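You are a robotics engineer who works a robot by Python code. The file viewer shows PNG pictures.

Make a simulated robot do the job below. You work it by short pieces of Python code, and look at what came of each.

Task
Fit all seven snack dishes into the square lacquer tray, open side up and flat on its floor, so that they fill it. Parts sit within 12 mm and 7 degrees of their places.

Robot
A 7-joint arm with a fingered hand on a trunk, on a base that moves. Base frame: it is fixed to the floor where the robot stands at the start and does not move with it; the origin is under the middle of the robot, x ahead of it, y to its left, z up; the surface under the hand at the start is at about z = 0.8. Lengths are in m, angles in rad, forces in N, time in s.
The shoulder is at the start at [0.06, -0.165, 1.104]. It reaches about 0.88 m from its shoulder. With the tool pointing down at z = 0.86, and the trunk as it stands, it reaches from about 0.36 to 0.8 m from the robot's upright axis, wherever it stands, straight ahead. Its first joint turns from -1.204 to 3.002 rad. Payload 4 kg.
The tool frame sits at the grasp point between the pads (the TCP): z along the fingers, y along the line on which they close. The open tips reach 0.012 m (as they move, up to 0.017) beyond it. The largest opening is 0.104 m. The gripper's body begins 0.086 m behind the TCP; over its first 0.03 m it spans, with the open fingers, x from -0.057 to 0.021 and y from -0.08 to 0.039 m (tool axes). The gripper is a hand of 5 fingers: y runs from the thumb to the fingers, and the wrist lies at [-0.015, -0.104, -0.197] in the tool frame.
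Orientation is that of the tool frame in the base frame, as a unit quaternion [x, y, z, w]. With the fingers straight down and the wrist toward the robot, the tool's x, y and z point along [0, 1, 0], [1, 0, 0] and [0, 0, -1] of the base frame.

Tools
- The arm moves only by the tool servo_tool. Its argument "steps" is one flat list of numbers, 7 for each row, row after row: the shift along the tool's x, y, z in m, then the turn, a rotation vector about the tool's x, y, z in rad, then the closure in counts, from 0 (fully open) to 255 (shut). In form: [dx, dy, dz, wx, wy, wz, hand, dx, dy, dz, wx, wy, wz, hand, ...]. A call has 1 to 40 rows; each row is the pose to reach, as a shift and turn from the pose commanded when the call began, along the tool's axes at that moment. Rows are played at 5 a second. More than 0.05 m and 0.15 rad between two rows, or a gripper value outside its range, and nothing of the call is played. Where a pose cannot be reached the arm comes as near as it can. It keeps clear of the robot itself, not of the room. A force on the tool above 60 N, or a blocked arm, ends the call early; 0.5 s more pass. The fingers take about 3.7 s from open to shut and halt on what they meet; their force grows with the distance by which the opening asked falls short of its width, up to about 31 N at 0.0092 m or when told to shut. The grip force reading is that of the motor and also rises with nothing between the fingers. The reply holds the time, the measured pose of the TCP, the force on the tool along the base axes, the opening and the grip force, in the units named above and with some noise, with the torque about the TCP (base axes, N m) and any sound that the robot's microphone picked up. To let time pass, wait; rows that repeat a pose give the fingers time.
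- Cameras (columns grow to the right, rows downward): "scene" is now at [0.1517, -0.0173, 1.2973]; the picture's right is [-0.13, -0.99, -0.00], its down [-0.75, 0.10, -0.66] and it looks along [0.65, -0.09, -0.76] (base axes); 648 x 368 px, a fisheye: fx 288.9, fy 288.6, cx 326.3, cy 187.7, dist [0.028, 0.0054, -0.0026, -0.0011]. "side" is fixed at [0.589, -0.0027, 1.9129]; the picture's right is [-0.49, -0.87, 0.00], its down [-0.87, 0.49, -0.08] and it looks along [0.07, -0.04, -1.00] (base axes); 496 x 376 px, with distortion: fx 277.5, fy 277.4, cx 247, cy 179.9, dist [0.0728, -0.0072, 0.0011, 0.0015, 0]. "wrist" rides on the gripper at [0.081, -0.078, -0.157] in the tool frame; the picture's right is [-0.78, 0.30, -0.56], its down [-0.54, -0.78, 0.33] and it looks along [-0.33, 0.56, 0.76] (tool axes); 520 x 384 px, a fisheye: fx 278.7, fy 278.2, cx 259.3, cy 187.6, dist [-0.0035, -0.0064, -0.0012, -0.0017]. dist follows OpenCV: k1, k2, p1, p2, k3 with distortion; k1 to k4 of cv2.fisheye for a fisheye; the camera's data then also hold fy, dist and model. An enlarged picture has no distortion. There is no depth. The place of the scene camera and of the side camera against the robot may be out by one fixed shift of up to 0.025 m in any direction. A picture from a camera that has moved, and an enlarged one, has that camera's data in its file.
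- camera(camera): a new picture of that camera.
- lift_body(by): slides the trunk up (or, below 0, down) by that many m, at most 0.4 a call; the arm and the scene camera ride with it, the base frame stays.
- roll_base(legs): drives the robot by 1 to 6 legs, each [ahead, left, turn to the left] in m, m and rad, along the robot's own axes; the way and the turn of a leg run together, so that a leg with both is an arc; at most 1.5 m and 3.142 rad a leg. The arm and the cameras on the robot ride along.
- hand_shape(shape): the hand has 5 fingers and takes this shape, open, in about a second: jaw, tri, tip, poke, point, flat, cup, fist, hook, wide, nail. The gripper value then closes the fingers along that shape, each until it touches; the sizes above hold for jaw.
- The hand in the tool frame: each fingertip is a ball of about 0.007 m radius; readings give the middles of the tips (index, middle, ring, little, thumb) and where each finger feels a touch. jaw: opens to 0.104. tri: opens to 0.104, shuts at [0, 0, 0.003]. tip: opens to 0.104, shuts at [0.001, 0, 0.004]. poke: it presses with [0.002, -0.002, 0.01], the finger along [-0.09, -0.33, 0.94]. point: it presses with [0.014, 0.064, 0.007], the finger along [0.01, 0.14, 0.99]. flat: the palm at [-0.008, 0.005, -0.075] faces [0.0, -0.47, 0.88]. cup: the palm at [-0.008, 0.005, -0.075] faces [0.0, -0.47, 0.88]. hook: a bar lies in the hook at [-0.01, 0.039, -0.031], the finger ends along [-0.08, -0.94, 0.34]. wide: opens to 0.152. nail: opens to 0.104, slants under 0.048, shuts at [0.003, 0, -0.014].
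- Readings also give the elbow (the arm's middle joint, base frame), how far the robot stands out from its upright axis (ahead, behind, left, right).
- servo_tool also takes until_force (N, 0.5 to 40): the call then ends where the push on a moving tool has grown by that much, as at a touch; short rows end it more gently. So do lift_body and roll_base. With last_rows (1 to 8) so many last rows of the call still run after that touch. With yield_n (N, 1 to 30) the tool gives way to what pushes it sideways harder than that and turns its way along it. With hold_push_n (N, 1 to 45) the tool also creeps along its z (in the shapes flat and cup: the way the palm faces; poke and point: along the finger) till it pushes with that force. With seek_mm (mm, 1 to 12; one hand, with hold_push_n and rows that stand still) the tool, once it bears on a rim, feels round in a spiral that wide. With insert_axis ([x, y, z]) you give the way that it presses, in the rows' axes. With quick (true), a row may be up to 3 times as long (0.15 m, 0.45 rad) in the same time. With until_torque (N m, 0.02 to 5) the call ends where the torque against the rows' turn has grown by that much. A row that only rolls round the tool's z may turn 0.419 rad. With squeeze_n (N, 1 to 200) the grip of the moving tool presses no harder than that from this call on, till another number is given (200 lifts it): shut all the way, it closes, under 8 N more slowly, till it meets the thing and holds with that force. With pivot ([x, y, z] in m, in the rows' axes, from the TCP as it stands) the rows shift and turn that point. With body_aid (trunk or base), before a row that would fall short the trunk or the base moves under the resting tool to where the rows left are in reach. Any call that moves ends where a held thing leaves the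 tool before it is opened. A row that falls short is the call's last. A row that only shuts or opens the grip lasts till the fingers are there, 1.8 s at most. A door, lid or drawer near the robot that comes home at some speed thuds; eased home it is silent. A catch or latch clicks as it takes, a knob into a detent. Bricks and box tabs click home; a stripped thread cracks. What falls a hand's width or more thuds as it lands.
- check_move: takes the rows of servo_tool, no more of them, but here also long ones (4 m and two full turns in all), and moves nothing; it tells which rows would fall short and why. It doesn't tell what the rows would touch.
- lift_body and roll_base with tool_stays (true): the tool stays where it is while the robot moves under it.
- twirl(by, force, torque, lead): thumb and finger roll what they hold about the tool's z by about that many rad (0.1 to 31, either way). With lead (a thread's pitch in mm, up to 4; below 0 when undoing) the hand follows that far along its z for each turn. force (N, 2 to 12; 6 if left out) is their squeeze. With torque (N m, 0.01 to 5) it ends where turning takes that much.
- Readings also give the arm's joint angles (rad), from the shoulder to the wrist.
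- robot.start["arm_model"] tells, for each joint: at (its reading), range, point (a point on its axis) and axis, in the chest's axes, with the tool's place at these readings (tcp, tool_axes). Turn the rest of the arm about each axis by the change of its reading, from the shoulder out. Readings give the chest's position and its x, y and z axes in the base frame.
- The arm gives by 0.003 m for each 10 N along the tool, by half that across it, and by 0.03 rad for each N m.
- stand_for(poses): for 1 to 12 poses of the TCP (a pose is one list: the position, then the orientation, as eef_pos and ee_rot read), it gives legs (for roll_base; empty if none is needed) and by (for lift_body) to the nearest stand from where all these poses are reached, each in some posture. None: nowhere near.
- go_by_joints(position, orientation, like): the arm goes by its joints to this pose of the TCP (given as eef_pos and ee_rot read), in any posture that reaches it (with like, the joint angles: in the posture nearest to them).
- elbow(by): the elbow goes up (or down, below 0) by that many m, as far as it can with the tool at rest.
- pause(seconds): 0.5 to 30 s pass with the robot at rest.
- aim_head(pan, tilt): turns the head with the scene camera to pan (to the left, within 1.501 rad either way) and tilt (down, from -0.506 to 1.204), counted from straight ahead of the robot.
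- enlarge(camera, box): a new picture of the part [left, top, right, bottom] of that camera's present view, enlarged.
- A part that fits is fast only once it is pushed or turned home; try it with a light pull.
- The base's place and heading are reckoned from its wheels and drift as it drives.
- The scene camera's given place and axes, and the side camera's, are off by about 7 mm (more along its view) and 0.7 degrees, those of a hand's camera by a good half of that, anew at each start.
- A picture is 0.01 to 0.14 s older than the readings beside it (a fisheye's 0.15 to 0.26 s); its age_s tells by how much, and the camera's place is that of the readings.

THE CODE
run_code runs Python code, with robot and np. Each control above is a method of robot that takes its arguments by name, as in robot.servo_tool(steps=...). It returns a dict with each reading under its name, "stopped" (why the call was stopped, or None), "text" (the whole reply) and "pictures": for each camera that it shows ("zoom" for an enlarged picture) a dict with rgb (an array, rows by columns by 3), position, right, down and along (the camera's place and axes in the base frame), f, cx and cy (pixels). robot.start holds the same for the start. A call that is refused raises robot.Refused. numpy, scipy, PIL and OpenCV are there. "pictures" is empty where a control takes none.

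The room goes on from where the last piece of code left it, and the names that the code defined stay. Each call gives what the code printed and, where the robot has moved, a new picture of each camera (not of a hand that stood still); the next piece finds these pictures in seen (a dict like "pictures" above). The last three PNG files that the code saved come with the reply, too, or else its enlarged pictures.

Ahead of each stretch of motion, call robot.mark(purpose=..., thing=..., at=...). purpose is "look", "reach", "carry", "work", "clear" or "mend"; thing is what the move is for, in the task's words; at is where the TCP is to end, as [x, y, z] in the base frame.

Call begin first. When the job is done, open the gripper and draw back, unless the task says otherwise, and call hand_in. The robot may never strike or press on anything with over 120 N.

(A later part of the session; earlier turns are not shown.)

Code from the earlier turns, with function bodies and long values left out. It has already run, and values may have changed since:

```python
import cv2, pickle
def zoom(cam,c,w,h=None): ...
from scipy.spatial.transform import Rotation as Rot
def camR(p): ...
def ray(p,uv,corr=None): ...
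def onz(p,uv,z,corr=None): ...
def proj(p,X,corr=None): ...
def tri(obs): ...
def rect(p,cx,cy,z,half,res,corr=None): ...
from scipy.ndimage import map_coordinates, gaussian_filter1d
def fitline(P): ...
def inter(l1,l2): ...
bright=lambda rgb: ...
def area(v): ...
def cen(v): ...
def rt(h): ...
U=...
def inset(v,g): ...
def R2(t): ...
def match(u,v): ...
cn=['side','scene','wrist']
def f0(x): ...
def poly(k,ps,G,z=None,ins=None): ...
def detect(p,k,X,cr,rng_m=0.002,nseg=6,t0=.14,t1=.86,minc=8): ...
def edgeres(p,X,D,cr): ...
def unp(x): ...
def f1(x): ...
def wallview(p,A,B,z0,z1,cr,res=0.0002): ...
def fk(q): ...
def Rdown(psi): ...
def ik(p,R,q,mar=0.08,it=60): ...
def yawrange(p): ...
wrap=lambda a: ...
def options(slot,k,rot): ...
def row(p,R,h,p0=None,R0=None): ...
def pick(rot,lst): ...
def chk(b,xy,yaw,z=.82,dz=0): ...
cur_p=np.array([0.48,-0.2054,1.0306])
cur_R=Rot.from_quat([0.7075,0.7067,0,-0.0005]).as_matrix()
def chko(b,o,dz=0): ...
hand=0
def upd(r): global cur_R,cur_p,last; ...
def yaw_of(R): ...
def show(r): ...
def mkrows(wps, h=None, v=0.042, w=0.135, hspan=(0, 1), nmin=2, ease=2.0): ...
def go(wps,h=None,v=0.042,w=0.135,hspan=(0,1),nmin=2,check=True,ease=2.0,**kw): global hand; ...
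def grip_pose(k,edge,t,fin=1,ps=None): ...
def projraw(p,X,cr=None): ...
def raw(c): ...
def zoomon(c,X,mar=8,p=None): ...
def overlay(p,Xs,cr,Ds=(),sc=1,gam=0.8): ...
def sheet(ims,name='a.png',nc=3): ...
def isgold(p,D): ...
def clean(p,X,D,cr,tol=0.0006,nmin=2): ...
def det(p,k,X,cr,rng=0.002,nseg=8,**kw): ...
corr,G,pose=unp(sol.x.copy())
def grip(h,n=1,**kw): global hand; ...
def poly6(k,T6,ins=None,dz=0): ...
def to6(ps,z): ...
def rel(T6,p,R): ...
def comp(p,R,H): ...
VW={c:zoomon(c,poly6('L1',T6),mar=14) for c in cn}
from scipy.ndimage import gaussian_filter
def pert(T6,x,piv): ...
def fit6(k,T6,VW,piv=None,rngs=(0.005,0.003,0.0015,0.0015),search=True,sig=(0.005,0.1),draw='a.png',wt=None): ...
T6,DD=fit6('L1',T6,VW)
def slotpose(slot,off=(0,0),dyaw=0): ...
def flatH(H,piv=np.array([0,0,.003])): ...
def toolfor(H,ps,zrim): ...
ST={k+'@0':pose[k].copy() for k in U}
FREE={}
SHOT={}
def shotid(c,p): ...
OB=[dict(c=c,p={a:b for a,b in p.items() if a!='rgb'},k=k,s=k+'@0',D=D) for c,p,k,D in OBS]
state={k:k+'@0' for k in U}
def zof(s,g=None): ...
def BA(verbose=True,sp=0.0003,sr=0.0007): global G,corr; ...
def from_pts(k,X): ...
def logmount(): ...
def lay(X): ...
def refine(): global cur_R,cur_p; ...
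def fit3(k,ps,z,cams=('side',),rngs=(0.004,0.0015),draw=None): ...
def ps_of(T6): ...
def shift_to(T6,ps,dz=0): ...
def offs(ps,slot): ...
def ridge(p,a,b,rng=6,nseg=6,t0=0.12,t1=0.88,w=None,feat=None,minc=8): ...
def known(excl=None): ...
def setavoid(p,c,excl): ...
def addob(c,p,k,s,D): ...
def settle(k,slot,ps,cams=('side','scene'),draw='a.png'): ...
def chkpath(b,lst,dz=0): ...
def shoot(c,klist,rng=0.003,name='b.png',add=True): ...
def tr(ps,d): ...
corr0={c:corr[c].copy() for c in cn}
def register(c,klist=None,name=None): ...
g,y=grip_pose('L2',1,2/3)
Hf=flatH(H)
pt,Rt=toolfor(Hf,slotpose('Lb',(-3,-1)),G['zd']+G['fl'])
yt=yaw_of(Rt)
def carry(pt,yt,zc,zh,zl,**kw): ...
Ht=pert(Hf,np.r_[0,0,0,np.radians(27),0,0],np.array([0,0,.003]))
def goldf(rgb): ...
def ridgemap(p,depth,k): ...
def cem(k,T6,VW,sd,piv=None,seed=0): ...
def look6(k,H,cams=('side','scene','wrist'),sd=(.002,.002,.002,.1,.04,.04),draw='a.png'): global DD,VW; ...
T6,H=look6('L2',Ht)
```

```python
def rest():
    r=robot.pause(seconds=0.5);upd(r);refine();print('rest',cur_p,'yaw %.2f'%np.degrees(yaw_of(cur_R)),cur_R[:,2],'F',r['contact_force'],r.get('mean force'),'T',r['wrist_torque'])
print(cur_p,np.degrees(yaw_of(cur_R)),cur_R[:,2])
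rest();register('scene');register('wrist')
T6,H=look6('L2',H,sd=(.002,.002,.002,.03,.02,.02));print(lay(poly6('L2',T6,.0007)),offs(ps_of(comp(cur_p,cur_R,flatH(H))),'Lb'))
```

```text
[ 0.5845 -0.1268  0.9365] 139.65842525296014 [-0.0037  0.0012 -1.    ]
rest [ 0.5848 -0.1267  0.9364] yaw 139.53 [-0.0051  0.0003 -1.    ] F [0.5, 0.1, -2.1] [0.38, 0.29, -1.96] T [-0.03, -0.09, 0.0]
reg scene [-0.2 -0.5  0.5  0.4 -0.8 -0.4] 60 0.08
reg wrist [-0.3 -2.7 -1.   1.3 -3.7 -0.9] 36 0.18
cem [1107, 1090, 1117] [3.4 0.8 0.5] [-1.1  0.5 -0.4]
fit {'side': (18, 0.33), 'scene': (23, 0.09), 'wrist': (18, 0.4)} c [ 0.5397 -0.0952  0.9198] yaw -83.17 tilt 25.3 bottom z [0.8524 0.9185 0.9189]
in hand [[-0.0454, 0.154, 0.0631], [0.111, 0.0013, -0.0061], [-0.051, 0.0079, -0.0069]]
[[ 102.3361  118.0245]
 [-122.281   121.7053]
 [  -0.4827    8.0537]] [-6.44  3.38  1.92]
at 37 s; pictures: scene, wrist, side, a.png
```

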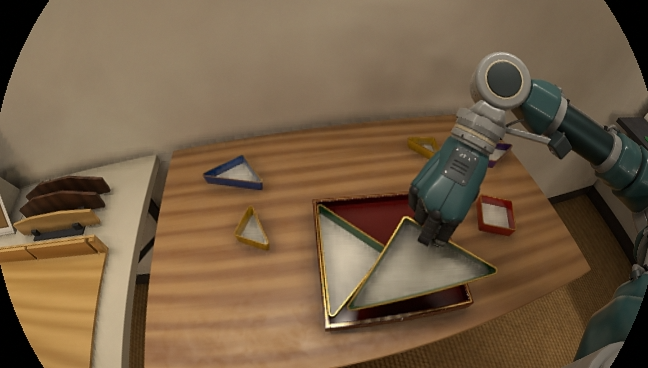

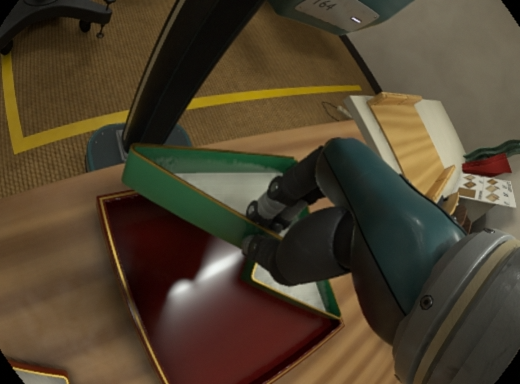

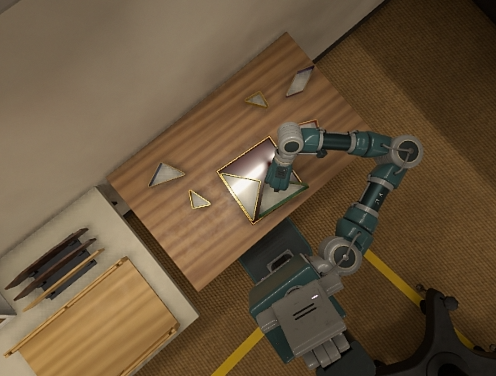

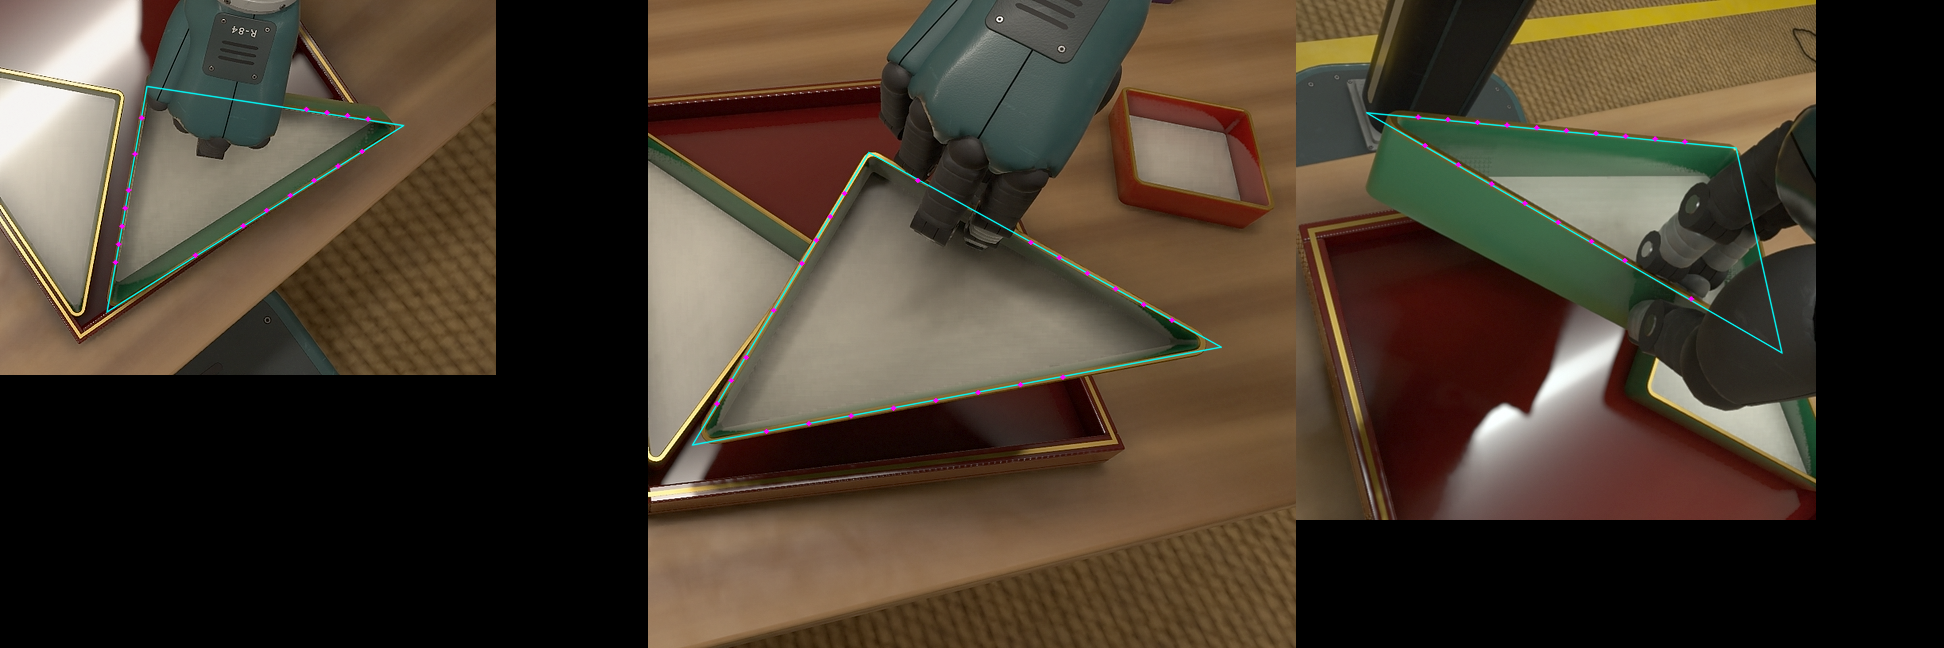

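```python
SETTLED=set()
def BA(verbose=True):
    global corr,G,corr0
    corr={c:corr0[c].copy() for c in cn}
    gk=['a','g','tg','zd','zt','fl'];B={};x0=[]
    def add(n,v): B[n]=slice(len(x0),len(x0)+len(v));x0.extend(v)
    for c in cn:add(c,corr[c])
    add('G',[G[k] for k in gk])
    for o in OB:
        if o['s'] not in B: add(o['s'],ST[o['s']] if o['s'] in ST else np.zeros(6))
        o['sh']=shotid(o['c'],o['p']) if o['c']!='side' else None
        if o['sh'] and o['sh'] not in B: add(o['sh'],SHOT.get(o['sh'],np.zeros(6)))
    x=np.array(x0);n=len(x);sig=np.full(n,1.0);mu=x.copy()
    for c in cn: sig[B[c]]=[.0025]*3+[.005]*3 if c=='wrist' else [.015]*3+[.009]*3;mu[B[c]]=0
    for s in B:
        if isinstance(s,tuple):
            sp,sr=(.0005,.001) if s[0]=='scene' or s in SETTLED else (.0015,.005)
            sig[B[s]]=[sp]*3+[sr]*3;mu[B[s]]=0
    def res(o,x):
        g=dict(zip(gk,x[B['G']]));cr=x[B[o['c']]]+(x[B[o['sh']]] if o['sh'] else 0)
        if o['s'] in ST: X=poly(o['k'],x[B[o['s']]],g,z=zof(o['s'],g))
        else:
            T=pert(FREE[o['s']],x[B[o['s']]],FREE[o['s']][0]);v=inset(U[o['k']]*g['a'],g['g']);X=np.c_[v,np.zeros(len(v))]@T[1].T+T[0]
        return edgeres(o['p'],X,o['D'],cr)/0.0003
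    for it in range(12):
        A=np.diag(1/sig**2);b=-(x-mu)/sig**2
        for o in OB:
            idx=np.concatenate([np.arange(n)[B[s]] for s in (o['c'],'G',o['s'],o['sh']) if s]);r=res(o,x);J=np.zeros((len(r),len(idx)))
            for j,i in enumerate(idx):
                x[i]+=1e-6;J[:,j]=(res(o,x)-r)/1e-6;x[i]-=1e-6
            w=1/(1+(r/(10 if it<3 else 1.5))**2);A[np.ix_(idx,idx)]+=J.T@(J*w[:,None]);b[idx]-=J.T@(r*w)
        dx=np.linalg.solve(A,b);x+=dx
        if it>3 and np.abs(dx).max()<2e-5:break
    corr={c:x[B[c]].copy() for c in cn};corr0={c:corr[c].copy() for c in cn};G=dict(zip(gk,[float(v) for v in x[B['G']]]))
    for s in B:
        if isinstance(s,tuple):SHOT[s]=x[B[s]].copy()
        elif s in ST:ST[s]=x[B[s]].copy()
        elif s in FREE:FREE[s]=pert(FREE[s],x[B[s]],FREE[s][0])
    for k in state:
        if state[k] in ST: pose[k]=ST[state[k]]
    if verbose:
        print(corr,{k:round(v,4) for k,v in G.items()},'tray',pose['tray'])
        for s in B:
            if isinstance(s,tuple):print('  shot',s[0],np.array(s[1:4]),(SHOT[s]*1000).round(1),s in SETTLED)
        print([(o['c'][:2],o['s'],round(float(np.median(np.abs(res(o,x))))*.3,2)) for o in OB[-8:]])
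OB[:]=[o for o in OB if o['s']!='L1h'];FREE.pop('L1h')
FREE['L2h']=T6
for c in cn: addob(c,VW[c],'L2','L2h',DD[c])
_=shoot('wrist',['tray','L1'],rng=.002,name='b.png');_=shoot('scene',['tray','L1','M','Q'],rng=.002,name=None);SETTLED.add(shotid('wrist',raw('wrist')))
BA()
register('scene');register('wrist')
T6,H=look6('L2',rel(FREE['L2h'],cur_p,cur_R),sd=(.001,.001,.001,.01,.01,.01),draw=None);print(lay(poly6('L2',T6,.0007)),offs(ps_of(comp(cur_p,cur_R,flatH(H))),'Lb'),offs(pose['L1'],'La'))
```

```text
{'side': array([-0.0105,  0.0133,  0.0027, -0.0035,  0.0066,  0.0056]), 'scene': array([-0.0167,  0.0178,  0.0045, -0.0121,  0.0019,  0.0018]), 'wrist': array([-0.0013,  0.001 , -0.002 ,  0.0072,  0.0012, -0.0045])} {'a': 0.2384, 'g': 0.002, 'tg': 0.2483, 'zd': 0.8257, 'zt': 0.8257, 'fl': 0.0084} tray [ 0.6225 -0.0805  0.0848]
  shot scene [ 0.1541 -0.0143  1.2973] [-0.1  0.2 -0.1 -0.3  0.7 -0.2] False
  shot wrist [ 0.4041 -0.1226  1.1887] [ 0.8 -0.4  0.1  2.4 -0.9  0.9] False
  shot wrist [0.4865 0.3337 1.0209] [-0.4 -0.1 -0.5  1.5 -1.6  1.6] False
  shot wrist [ 0.4661 -0.0521  1.0875] [0.6 1.3 0.6 1.2 1.1 1.5] False
  shot scene [ 0.1554 -0.0134  1.2972] [-0.1 -0.1  0.1 -0.4  0.3  0.2] False
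  shot wrist [ 0.4664 -0.0556  0.9865] [ 0.5 -0.8  0.6 -5.5  4.7  4.8] False
  shot scene [ 0.1553 -0.013   1.2972] [0.  0.1 0.2 0.1 0.2 0. ] False
  shot wrist [0.5913 0.0046 1.0491] [-1.6  0.3  0.4  0.8  1.4  3. ] False
  shot scene [0.3935 0.0196 1.2971] [ 0.   0.4 -0.5  0.7 -0.2  0.2] False
  shot wrist [0.8249 0.0922 1.0475] [ 0.6  1.  -1.4 -2.9  2.7  0.2] False
  shot scene [0.3923 0.0179 1.2975] [ 0.2 -0.5  0.3 -0.2 -1.  -0.2] False
  shot wrist [ 0.5922 -0.2386  1.094 ] [-0.1 -0.1 -0.1  0.4 -0.2 -0.7] True
[('sc', 'L2h', 1.39), ('wr', 'L2h', 0.89), ('wr', 'tray@0', 0.07), ('wr', 'L1@1', 0.27), ('sc', 'tray@0', 0.06), ('sc', 'L1@1', 0.09), ('sc', 'M@0', 0.08), ('sc', 'Q@0', 0.05)]
reg scene [-0.1 -0.3  0.3  0.2 -0.3 -0.2] 59 0.07
reg wrist [ 0.1 -0.7 -0.4 -0.2 -0.8 -0.3] 36 0.13
cem [1127, 1126, 1120] [ 1.5 -0.2 -1.2] [-0.5  0.   0.3]
fit {'side': (23, 0.13), 'scene': (24, 0.08), 'wrist': (18, 0.22)} c [ 0.5408 -0.0944  0.9206] yaw -83.21 tilt 25.4 bottom z [0.8535 0.9186 0.9199]
in hand [[-0.0468, 0.1535, 0.062], [0.1096, 0.001, -0.0061], [-0.052, 0.0077, -0.0079]]
[[ 102.1458  117.648 ]
 [-122.266   121.4317]
 [  -0.6412    8.1532]] [-6.75  3.16  1.89] [ 2.    2.28 -0.  ]
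at 37 s; pictures: b.png
```

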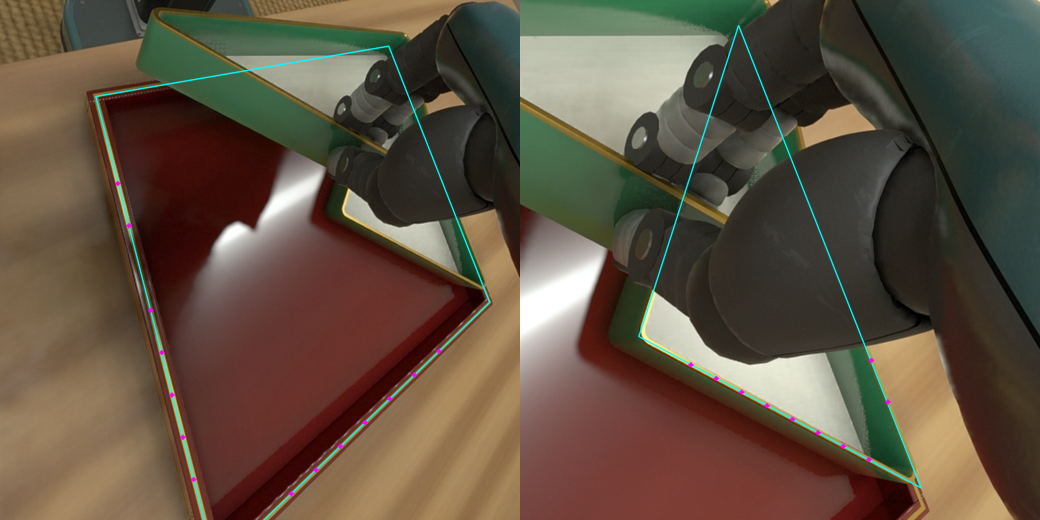

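```python
pt,Rt=shift_to(comp(cur_p,cur_R,flatH(H)),slotpose('Lb',(-3.5,-1.2),np.radians(1.3)));pt[2]=0.853
r=go([(np.r_[pt[:2],0.915],Rt),(pt,Rt)],v=0.011,ease=2.5)
rest();register('scene');register('wrist')
Hg=pert(flatH(H),np.r_[0,0,0,np.radians(10),0,np.radians(2)],np.array([0,0,.003]))
T6,H=look6('L2',Hg,sd=(.002,.002,.002,.03,.02,.04));print(lay(poly6('L2',T6,.0007)),offs(ps_of(comp(cur_p,cur_R,flatH(H))),'Lb'))
```

```text
rows 9 t 38.7 stop None p [0.5888, -0.1222, 0.8535] yaw 138.8 z [-0.003  0.001 -1.   ] F [-0.4, 0.1, -0.9] T [0.04, -0.02, 0.03] w 0.0001 gf 30.7
   tips [[0.0092, 0.0043, 0.004], [-0.0076, 0.0049, 0.0021], [0.0002, -0.0065, 0.0018]] q [1.391, 1.225, -1.524, 2.105, 2.101, -1.426, -1.496] chest [0.242, 0.0139, 1.1016] {'touch': [[0.0087, 0.0, 0.0032], [-0.0071, 0.0013, 0.0026], None, None, [0.0002, -0.003, 0.0025]], "joints allow a turn about the tool's z of": [1.396, -2.269]}
rest [ 0.588  -0.1236  0.8536] yaw 138.88 [-0.0043  0.0025 -1.    ] F [-0.3, -0.4, -1.4] [0.13, -0.64, -1.24] T [0.01, -0.08, -0.01]
reg scene [-0.1 -0.2 -0.   0.6 -0.4 -0.1] 77 0.06
reg wrist [-0.2  0.9  1.2  0.3  1.1 -6.6] 29 0.15
cem [1131, 1132, 1133] [-0.3 -2.4  0.7] [-0.5 -1.7 -3.7]
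fit {'side': (25, 0.09), 'scene': (26, 0.18), 'wrist': (11, 0.25)} c [ 0.5443 -0.0921  0.8502] yaw -82.24 tilt 12.2 bottom z [0.8062 0.8306 0.838 ]
in hand [[-0.0425, 0.1626, 0.0236], [0.1088, -0.0071, -0.0025], [-0.0524, 0.0047, -0.0104]]
[[ 109.4864  121.9668]
 [-123.9217  112.4948]
 [  -0.1773    1.8127]] [-5.45 -1.59  2.91]
at 39 s; pictures: scene, wrist, side, a.png
```

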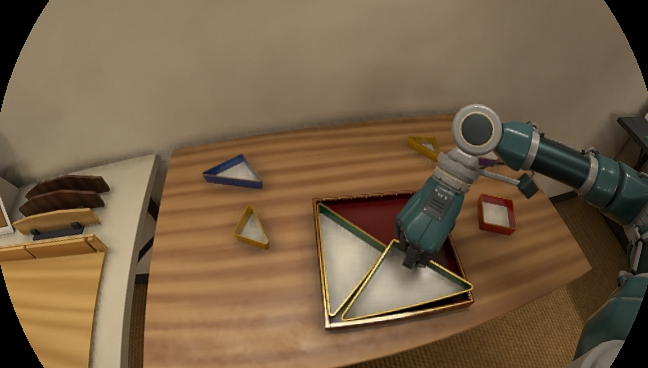

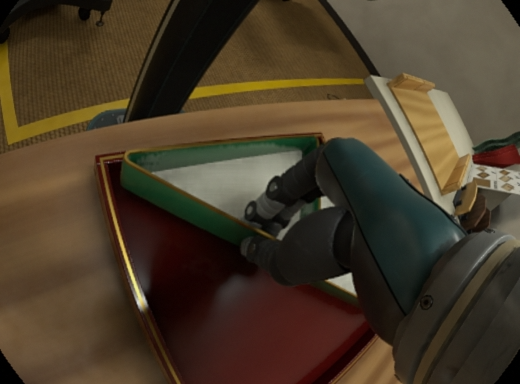

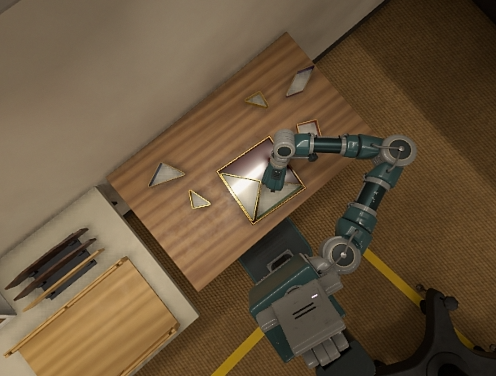

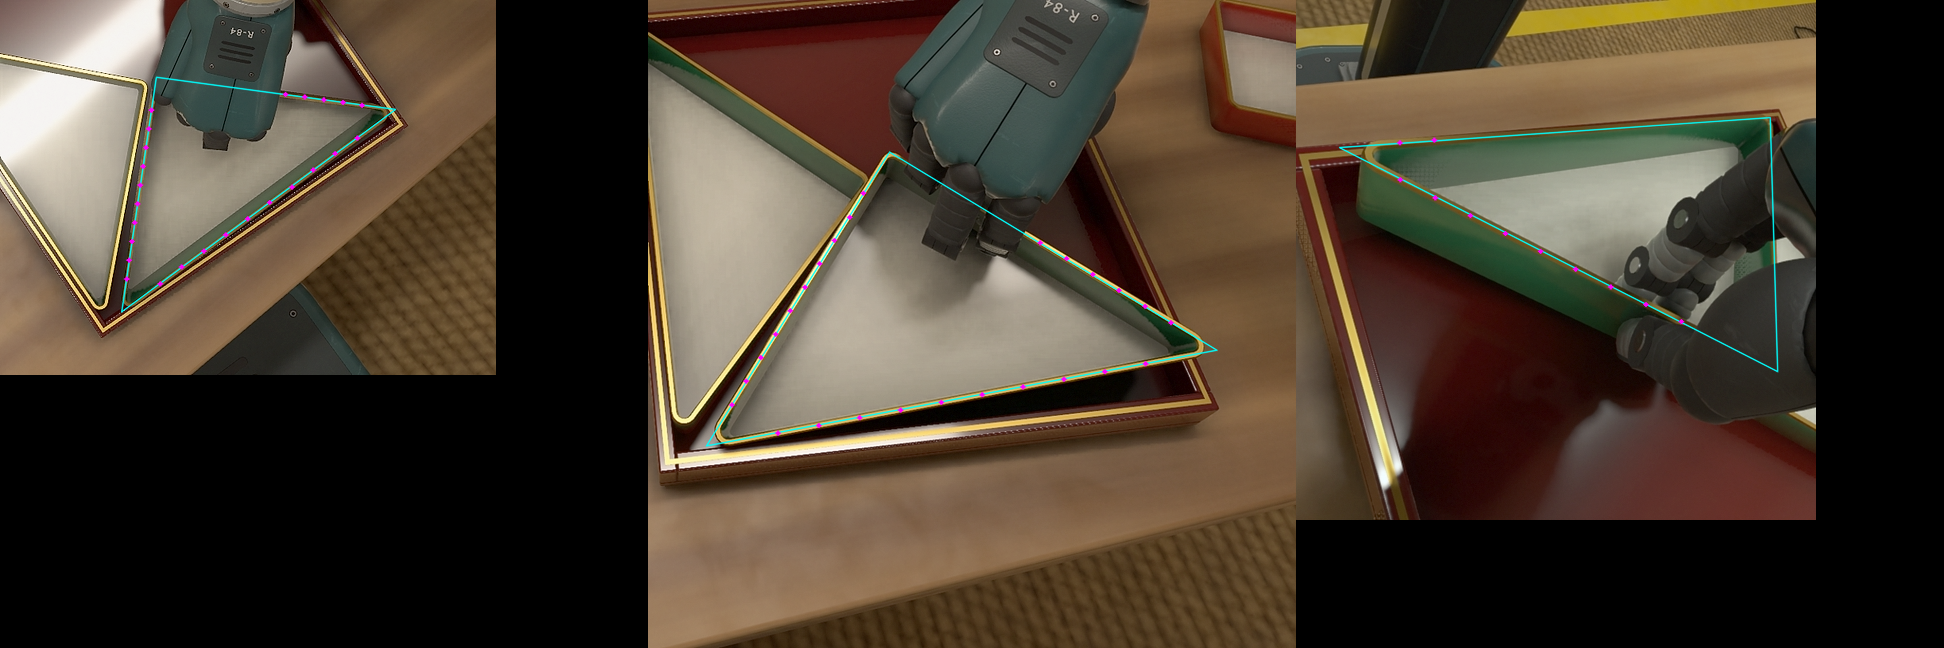

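```python
pt,Rt=shift_to(comp(cur_p,cur_R,flatH(H)),slotpose('Lb',(-1.8,-0.2),np.radians(0.3)));pt[2]=0.8275
r=go([(np.r_[pt[:2],0.850],Rt),(pt,Rt)],v=0.005,w=0.02,until_force=5)
rest();register('scene');register('wrist')
T6,H=look6('L2',flatH(H),sd=(.002,.002,.002,.03,.02,.02));print(lay(poly6('L2',T6,.0007)),offs(ps_of(T6),'Lb'))
```

```text
rows 9 t 41.3 stop None p [0.5845, -0.1224, 0.8268] yaw 136.3 z [-0.009 -0.004 -1.   ] F [0.7, 0.2, -0.2] T [0.01, 0.07, -0.05] w 0.0001 gf 31.3
   tips [[0.0087, 0.0028, 0.0038], [-0.0076, 0.0049, 0.0021], [0.0003, -0.0078, 0.0031]] q [1.333, 1.236, -1.546, 2.107, 2.053, -1.356, -1.492] chest [0.2419, 0.0141, 1.1017] {'touch': [[0.0081, -0.0008, 0.004], [-0.0083, 0.0, 0.0021], None, None, [0.0009, -0.0031, 0.0028]], "joints allow a turn about the tool's z of": [1.396, -2.443]}
rest [ 0.5848 -0.1242  0.8274] yaw 136.32 [-0.0061 -0.0024 -1.    ] F [1.3, 0.6, -0.1] [0.72, 0.69, -0.36] T [0.02, 0.01, -0.03]
reg scene [-0.1 -0.4  0.   0.3 -0.2  0. ] 77 0.04
reg wrist [ 0.2  0.4  1.1  3.1  4.3 -4.1] 20 0.26
cem [1283, 1283, 1283] [-0.6 -0.1 -0.5] [ 1.5 -0.8 -0.8]
fit {'side': (25, 0.09), 'scene': (26, 0.05), 'wrist': (14, 0.17)} c [ 0.5436 -0.0913  0.835 ] yaw -84.11 tilt 1.9 bottom z [0.8081 0.8077 0.8115]
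in hand [[-0.0407, 0.1641, -0.0064], [0.1077, -0.0101, -0.0056], [-0.0535, 0.0028, -0.0104]]
[[ 112.6955  120.6398]
 [-122.3261  116.4273]
 [  -2.7157    1.0841]] [-4.12  0.04  1.03]
at 42 s; pictures: scene, wrist, side, a.png
```

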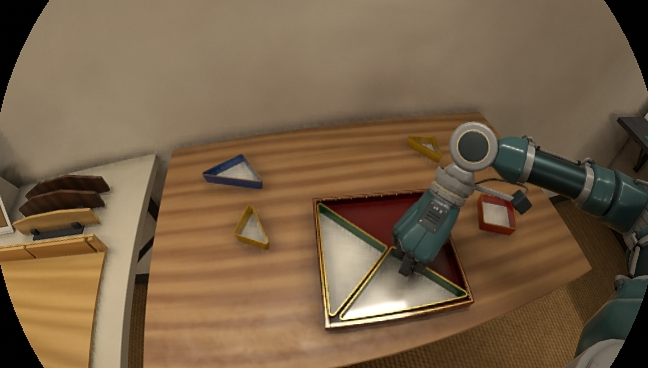

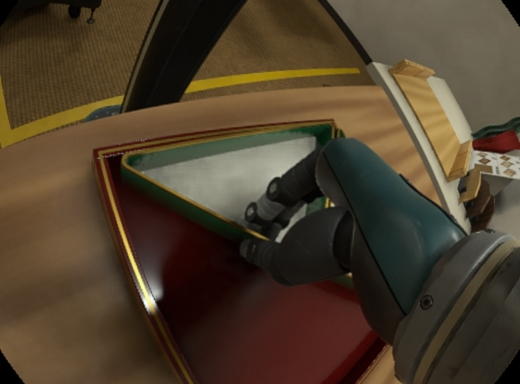

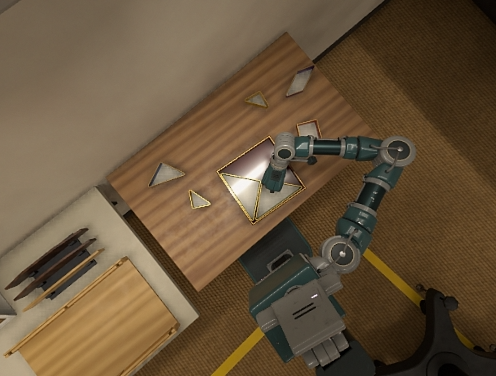

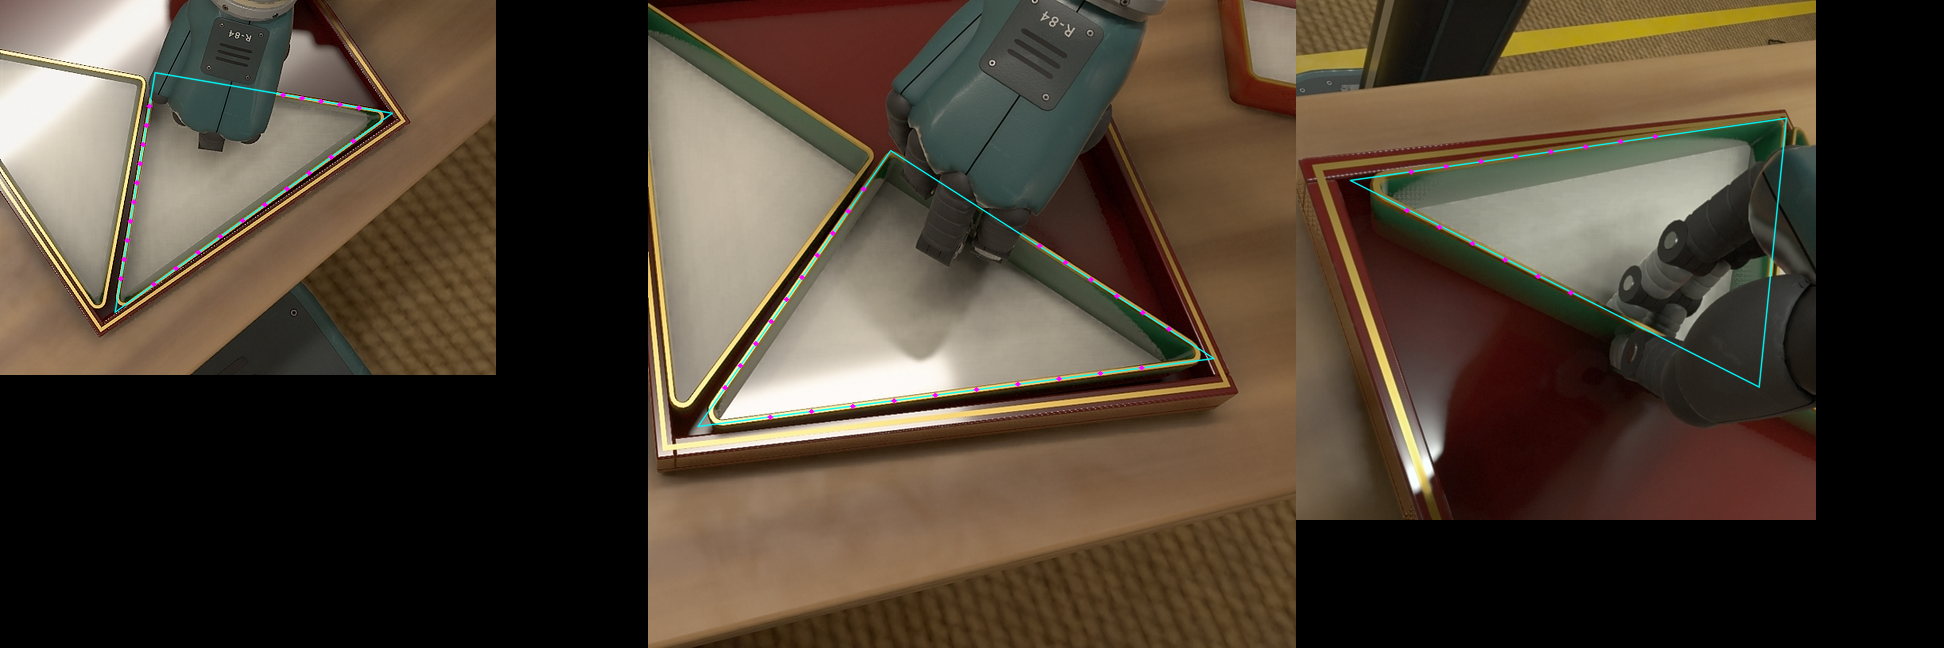

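```python
pt,Rt=shift_to(T6,slotpose('Lb',(2.9,2.0),0),-0.0013)
r=go([(pt,Rt)],v=0.004,w=0.02,nmin=4)
rest();print('cmd',pt);register('scene')
T6,H=look6('L2',flatH(H),cams=('side','scene'),sd=(.001,.001,.001,.01,.01,.01));print(lay(poly6('L2',T6,.0007)),offs(ps_of(T6),'Lb'))
```

```text
rows 4 t 42.9 stop None p [0.5816, -0.1173, 0.8248] yaw 135.4 z [-0.004 -0.002 -1.   ] F [-0.1, -1.1, 0.5] T [-0.04, 0.02, -0.04] w 0.0001 gf 30.6
   tips [[0.0087, 0.0028, 0.0038], [-0.0096, 0.0043, 0.0022], [0.0003, -0.0078, 0.0031]] q [1.328, 1.23, -1.546, 2.124, 2.04, -1.332, -1.461] chest [0.2419, 0.0137, 1.1017] {'touch': [[0.0074, -0.0006, 0.0037], [-0.0108, -0.0004, 0.0019], None, None, [0.0008, -0.0035, 0.003]], "joints allow a turn about the tool's z of": [1.222, -2.443]}
rest [ 0.5814 -0.1181  0.8246] yaw 135.50 [-0.0067 -0.0029 -1.    ] F [0.3, -2.1, 0.7] [0.69, -1.56, 0.49] T [0.01, 0.06, -0.02]
cmd [ 0.5817 -0.1181  0.8261]
reg scene [ 0.  -0.2  0.2  0.6 -0.5 -0. ] 78 0.06
cem [968, 968, 968] [ 0.1 -0.8 -0.4] [-0.  -0.  -0.1]
fit {'side': (25, 0.18), 'scene': (26, 0.08)} c [ 0.5414 -0.0852  0.8346] yaw -84.99 tilt 0.5 bottom z [0.8088 0.8078 0.8091]
in hand [[-0.0409, 0.1632, -0.01], [0.1076, -0.0108, -0.0084], [-0.0537, 0.0019, -0.0109]]
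[[ 119.6359  120.5832]
 [-115.4205  119.9655]
 [   2.4124    2.7485]] [2.21 1.76 0.15]
at 43 s; pictures: scene, wrist, side, a.png
```

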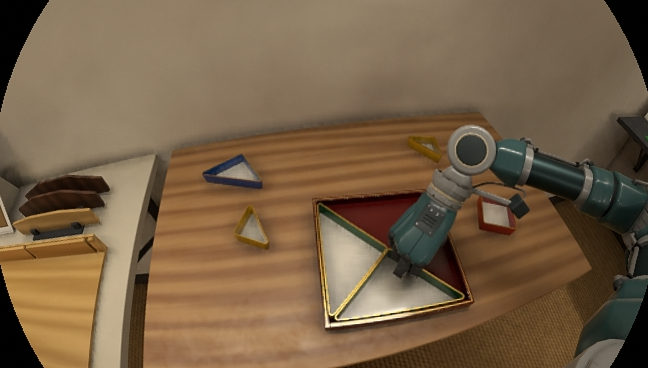

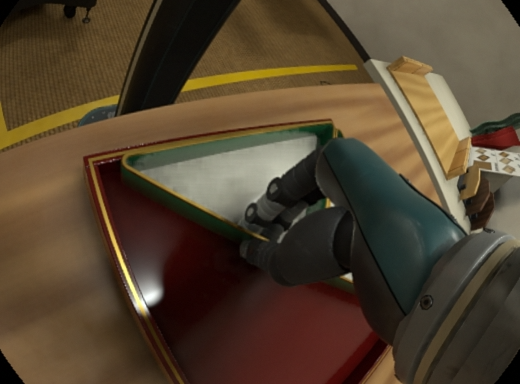

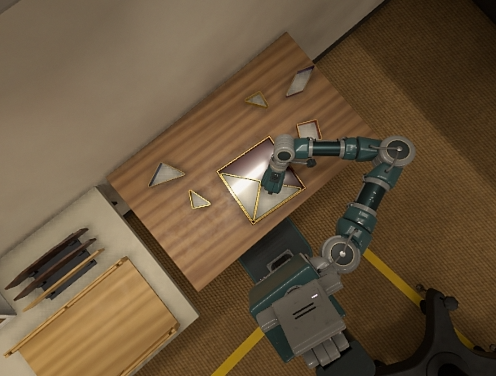

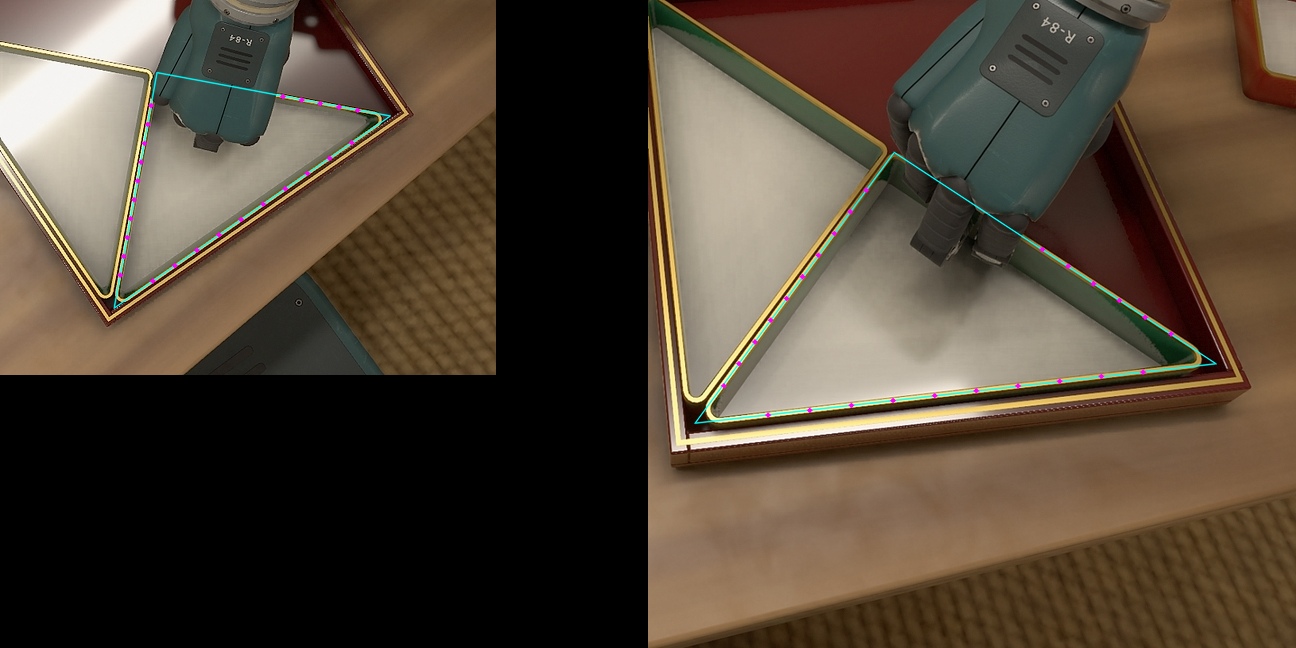

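```python
psL2=ps_of(T6)
LEAN=np.radians(13)
def Rl(y,l=None): return Rdown(y)@Rot.from_rotvec([-(LEAN if l is None else l),0,0]).as_matrix()
g,y=grip_pose('M',0,.5);print(g,np.degrees(y))
robot.mark(purpose='clear',thing='second large green triangular dish',at=[float(cur_p[0]),float(cur_p[1]),0.865])
r=grip(192)
robot.mark(purpose='reach',thing='blue triangular dish',at=[float(g[0]),float(g[1]),0.8185])
def transit(g,y,zg,zc=0.885,h=192,l=None):
    p0=cur_p.copy();R0=cur_R.copy();R1=Rl(y,l);y0=yaw_of(R0);l0=np.arcsin(R0[2,1]);l1=LEAN if l is None else l
    L=lambda s,z:(np.r_[p0[:2]+s*(g-p0[:2]),z],Rl(y0+s*(y-y0),l0+s*(l1-l0)))
    return go([(np.r_[p0[:2],0.866],R0),L(.2,zc),L(.5,zc),L(.8,zc),L(1,0.862),L(1,zg)],h=h,v=0.028,w=0.135,hspan=(.25,.6))
r=transit(g,y,0.8185)
refine();print('err',cur_p-np.r_[g,.8185])
corr['wrist']=corr0['wrist'].copy()
s,V_,D_=settle('L2','Lb',psL2,cams=('side',),draw='b.png');_=settle('L1','La',pose['L1'],cams=('side',),draw=None);_=fit3('tray',pose['tray'],G['zt']);_=fit3('M',pose['M'],G['zd'],cams=('side','wrist'),draw='a.png')
```

```text
[0.7996 0.2409] -10.136233789961336
t 45.1 stop None p [0.5814, -0.117, 0.8245] yaw 135.4 z [-0.004 -0.002 -1.   ] F [-0.6, 0.3, 0.2] T [0.01, 0.0, 0.02] w 0.0265 gf 0.1
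   tips [[0.0091, 0.02, 0.0052], [-0.0087, 0.0193, 0.004], [-0.0004, -0.0207, 0.0026]] q [1.326, 1.232, -1.546, 2.126, 2.039, -1.33, -1.463] chest [0.2418, 0.0141, 1.1016] {'mean force': [0.09, -0.54, 0.25], "joints allow a turn about the tool's z of": [1.222, -2.443]}
rows 22 t 50.6 stop None p [0.802, 0.2407, 0.8216] yaw -10.1 z [ 0.224 -0.035 -0.974] F [-0.4, -0.8, 0.9] T [-0.01, 0.03, 0.01] w 0.0261 gf 0.0
   tips [[0.0091, 0.02, 0.0052], [-0.0087, 0.0193, 0.004], [-0.0004, -0.0207, 0.0026]] q [1.304, -0.04, -1.595, 1.422, 0.449, -1.686, 1.74] chest [0.2438, 0.018, 1.1029] {"joints allow a turn about the tool's z of": [1.047, -2.967]}
err [0.0023 0.0006 0.0034]
fit {'side': (18, 0.02)} c [ 0.5413 -0.0853  0.8329] yaw -85.08 tilt 1.4 bottom z [0.8097 0.8047 0.8064]
L2 offset [2.26 1.92 0.06]
fit {'side': (15, 0.02)} c [0.6139 0.0002 0.8342] yaw -175.14 tilt 0.1 bottom z [0.8082 0.8082 0.8081]
L1 offset [ 1.68  1.69 -0.01]
tray {'side': (23, 0.01)} moved mm [0.1 0.2] deg -0.00
M {'side': (23, 0.08), 'wrist': (17, 1.09)} moved mm [ 0.1 -0. ] deg -0.10
at 51 s; pictures: scene, wrist, side, b.png, a.png
```

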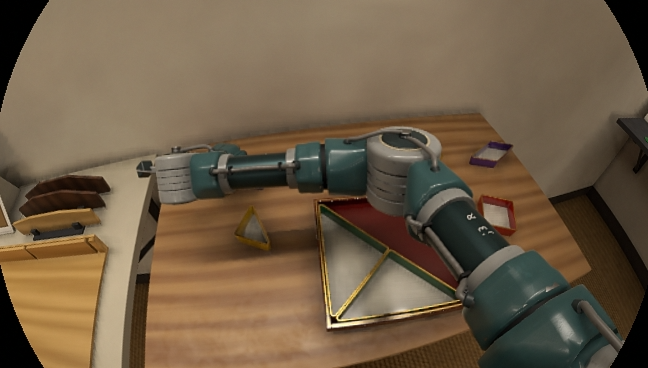

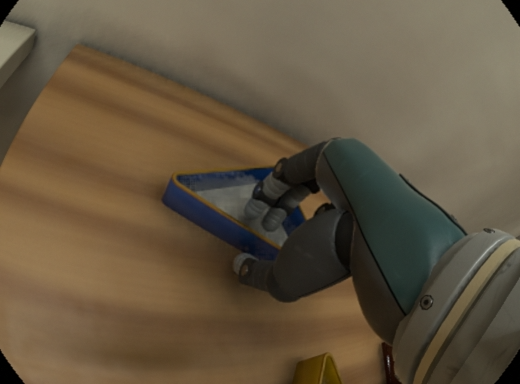

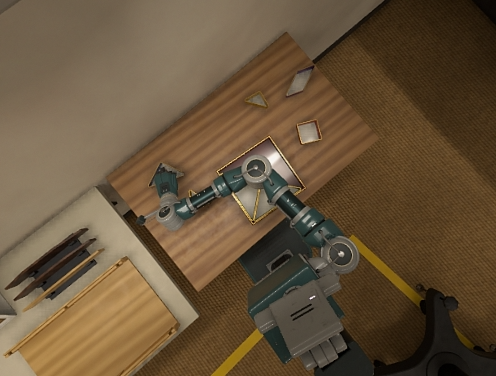

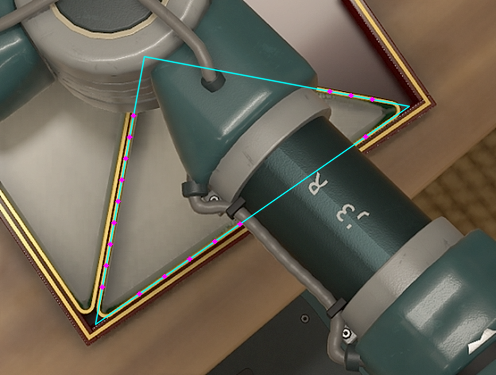

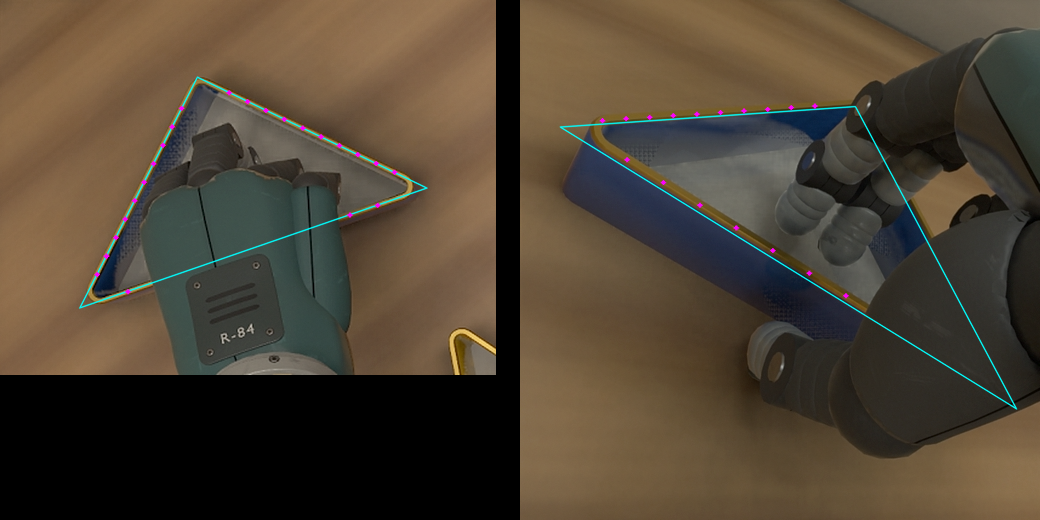

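```python
def close_at(p,R):
    global hand
    rw=[float(v) for v in row(p,R,255)];r0=list(rw);r0[6]=min(255,hand+10)
    r=robot.servo_tool(steps=r0+rw);hand=255;upd(r);show(r);refine();return r
r=close_at(np.r_[g,0.818],Rl(y))
assert r['grasp_force']>20
H=rel(to6(pose['M'],G['zd']),cur_p,cur_R)
T6,H=look6('M',H,cams=('side','wrist'),sd=(.002,.002,.001,.02,.02,.03),draw='b.png')
H=rel(to6(ps_of(T6),G['zd']),cur_p,cur_R)
pt,Rt=toolfor(H,slotpose('M',(3,3)),G['zd']+G['fl']);yt=yaw_of(Rt);print(pt,np.degrees(yt))
robot.mark(purpose='carry',thing='blue triangular dish',at=[float(v) for v in pt])
def carry(pt,yt,zc,zh,zl,**kw):
    p0=cur_p.copy();y0=yaw_of(cur_R);l=np.arcsin(cur_R[2,1]);L=lambda s,z:(np.r_[p0[:2]+s*(pt[:2]-p0[:2]),z],Rl(y0+s*(yt-y0),l))
    return go([L(0,zl),L(.15,zc),L(.5,zc),L(.85,zc),L(1,zh)],**kw)
r=carry(pt,yt,0.89,0.868,0.86,v=0.03,w=0.115,ease=2.5)
rest();register('scene');register('wrist')
T6,H=look6('M',H,sd=(.002,.002,.002,.08,.03,.04));print(lay(poly6('M',T6,.0007)),offs(ps_of(T6),'M'))
```

```text
t 52.9 stop None p [0.7988, 0.2408, 0.816] yaw -10.2 z [ 0.224 -0.038 -0.974] F [-1.0, 0.8, -0.2] T [-0.01, -0.04, 0.02] w 0.0001 gf 31.0
   tips [[0.0075, 0.0048, 0.0043], [-0.0079, 0.0042, 0.0049], [0.0003, -0.0061, 0.0017]] q [1.295, -0.04, -1.6, 1.424, 0.442, -1.686, 1.747] chest [0.2439, 0.0181, 1.1029] {'touch': [[0.0076, 0.0008, 0.0034], [-0.0082, 0.0001, 0.0023], None, None, [-0.0004, -0.0036, 0.0026]], "joints allow a turn about the tool's z of": [1.047, -2.967]}
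cem [800, 801, 803] [ 0.3 -0.  -0.8] [-0.6  0.2  1.6]
fit {'side': (24, 0.08), 'wrist': (16, 0.19)} c [0.8231 0.2353 0.8282] yaw -101.82 tilt 0.8 bottom z [0.8029 0.8012 0.8026]
in hand [[0.0784, 0.0023, -0.0121], [-0.0805, -0.0026, -0.0119], [-0.0034, 0.0774, 0.0052]]
[ 0.6881 -0.1343  0.8248] -38.480304593926846
rows 18 t 57.7 stop None p [0.6877, -0.1332, 0.8688] yaw -38.3 z [ 0.172 -0.146 -0.974] F [-0.8, 0.3, -0.5] T [-0.01, 0.06, 0.04] w 0.0001 gf 31.2
   tips [[0.0089, 0.0036, 0.0041], [-0.0101, 0.0041, 0.0038], [0.0003, -0.0061, 0.0017]] q [1.84, 0.817, -2.143, 2.435, 0.826, -1.861, 2.412] chest [0.2433, 0.0152, 1.1057] {'touch': [[0.0087, 0.0007, 0.0038], [-0.0088, 0.0, 0.0026], None, None, [-0.0001, -0.0031, 0.0026]], "joints allow a turn about the tool's z of": [0.524, -0.349]}
rest [ 0.6876 -0.1334  0.8672] yaw -38.43 [ 0.1732 -0.1473 -0.9738] F [-0.3, -0.3, -0.5] [-0.03, -0.14, -0.86] T [0.01, 0.02, 0.02]
reg scene [ 0.1 -0.3  0.2  0.7 -0.2  0.8] 107 0.15
reg wrist [ 2.   0.  -0.9 -6.9 -1.9  0.9] 33 0.12
cem [552, 554, 554] [-1.4  1.9  2.2] [ 3.1  2.3 -0.1]
fit {'side': (17, 0.15), 'wrist': (15, 0.13)} c [ 0.7051 -0.1505  0.8741] yaw -130.13 tilt 5.9 bottom z [0.8522 0.8492 0.8432]
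in hand [[0.0776, 0.0034, -0.0113], [-0.0813, -0.0022, -0.0081], [-0.004, 0.0757, 0.016]]
[[   0.8801 -115.5366]
 [-115.8321    1.3642]
 [-115.5277 -115.2775]] [2.75 3.09 0.01]
at 58 s; pictures: scene, wrist, side, b.png, a.png
```

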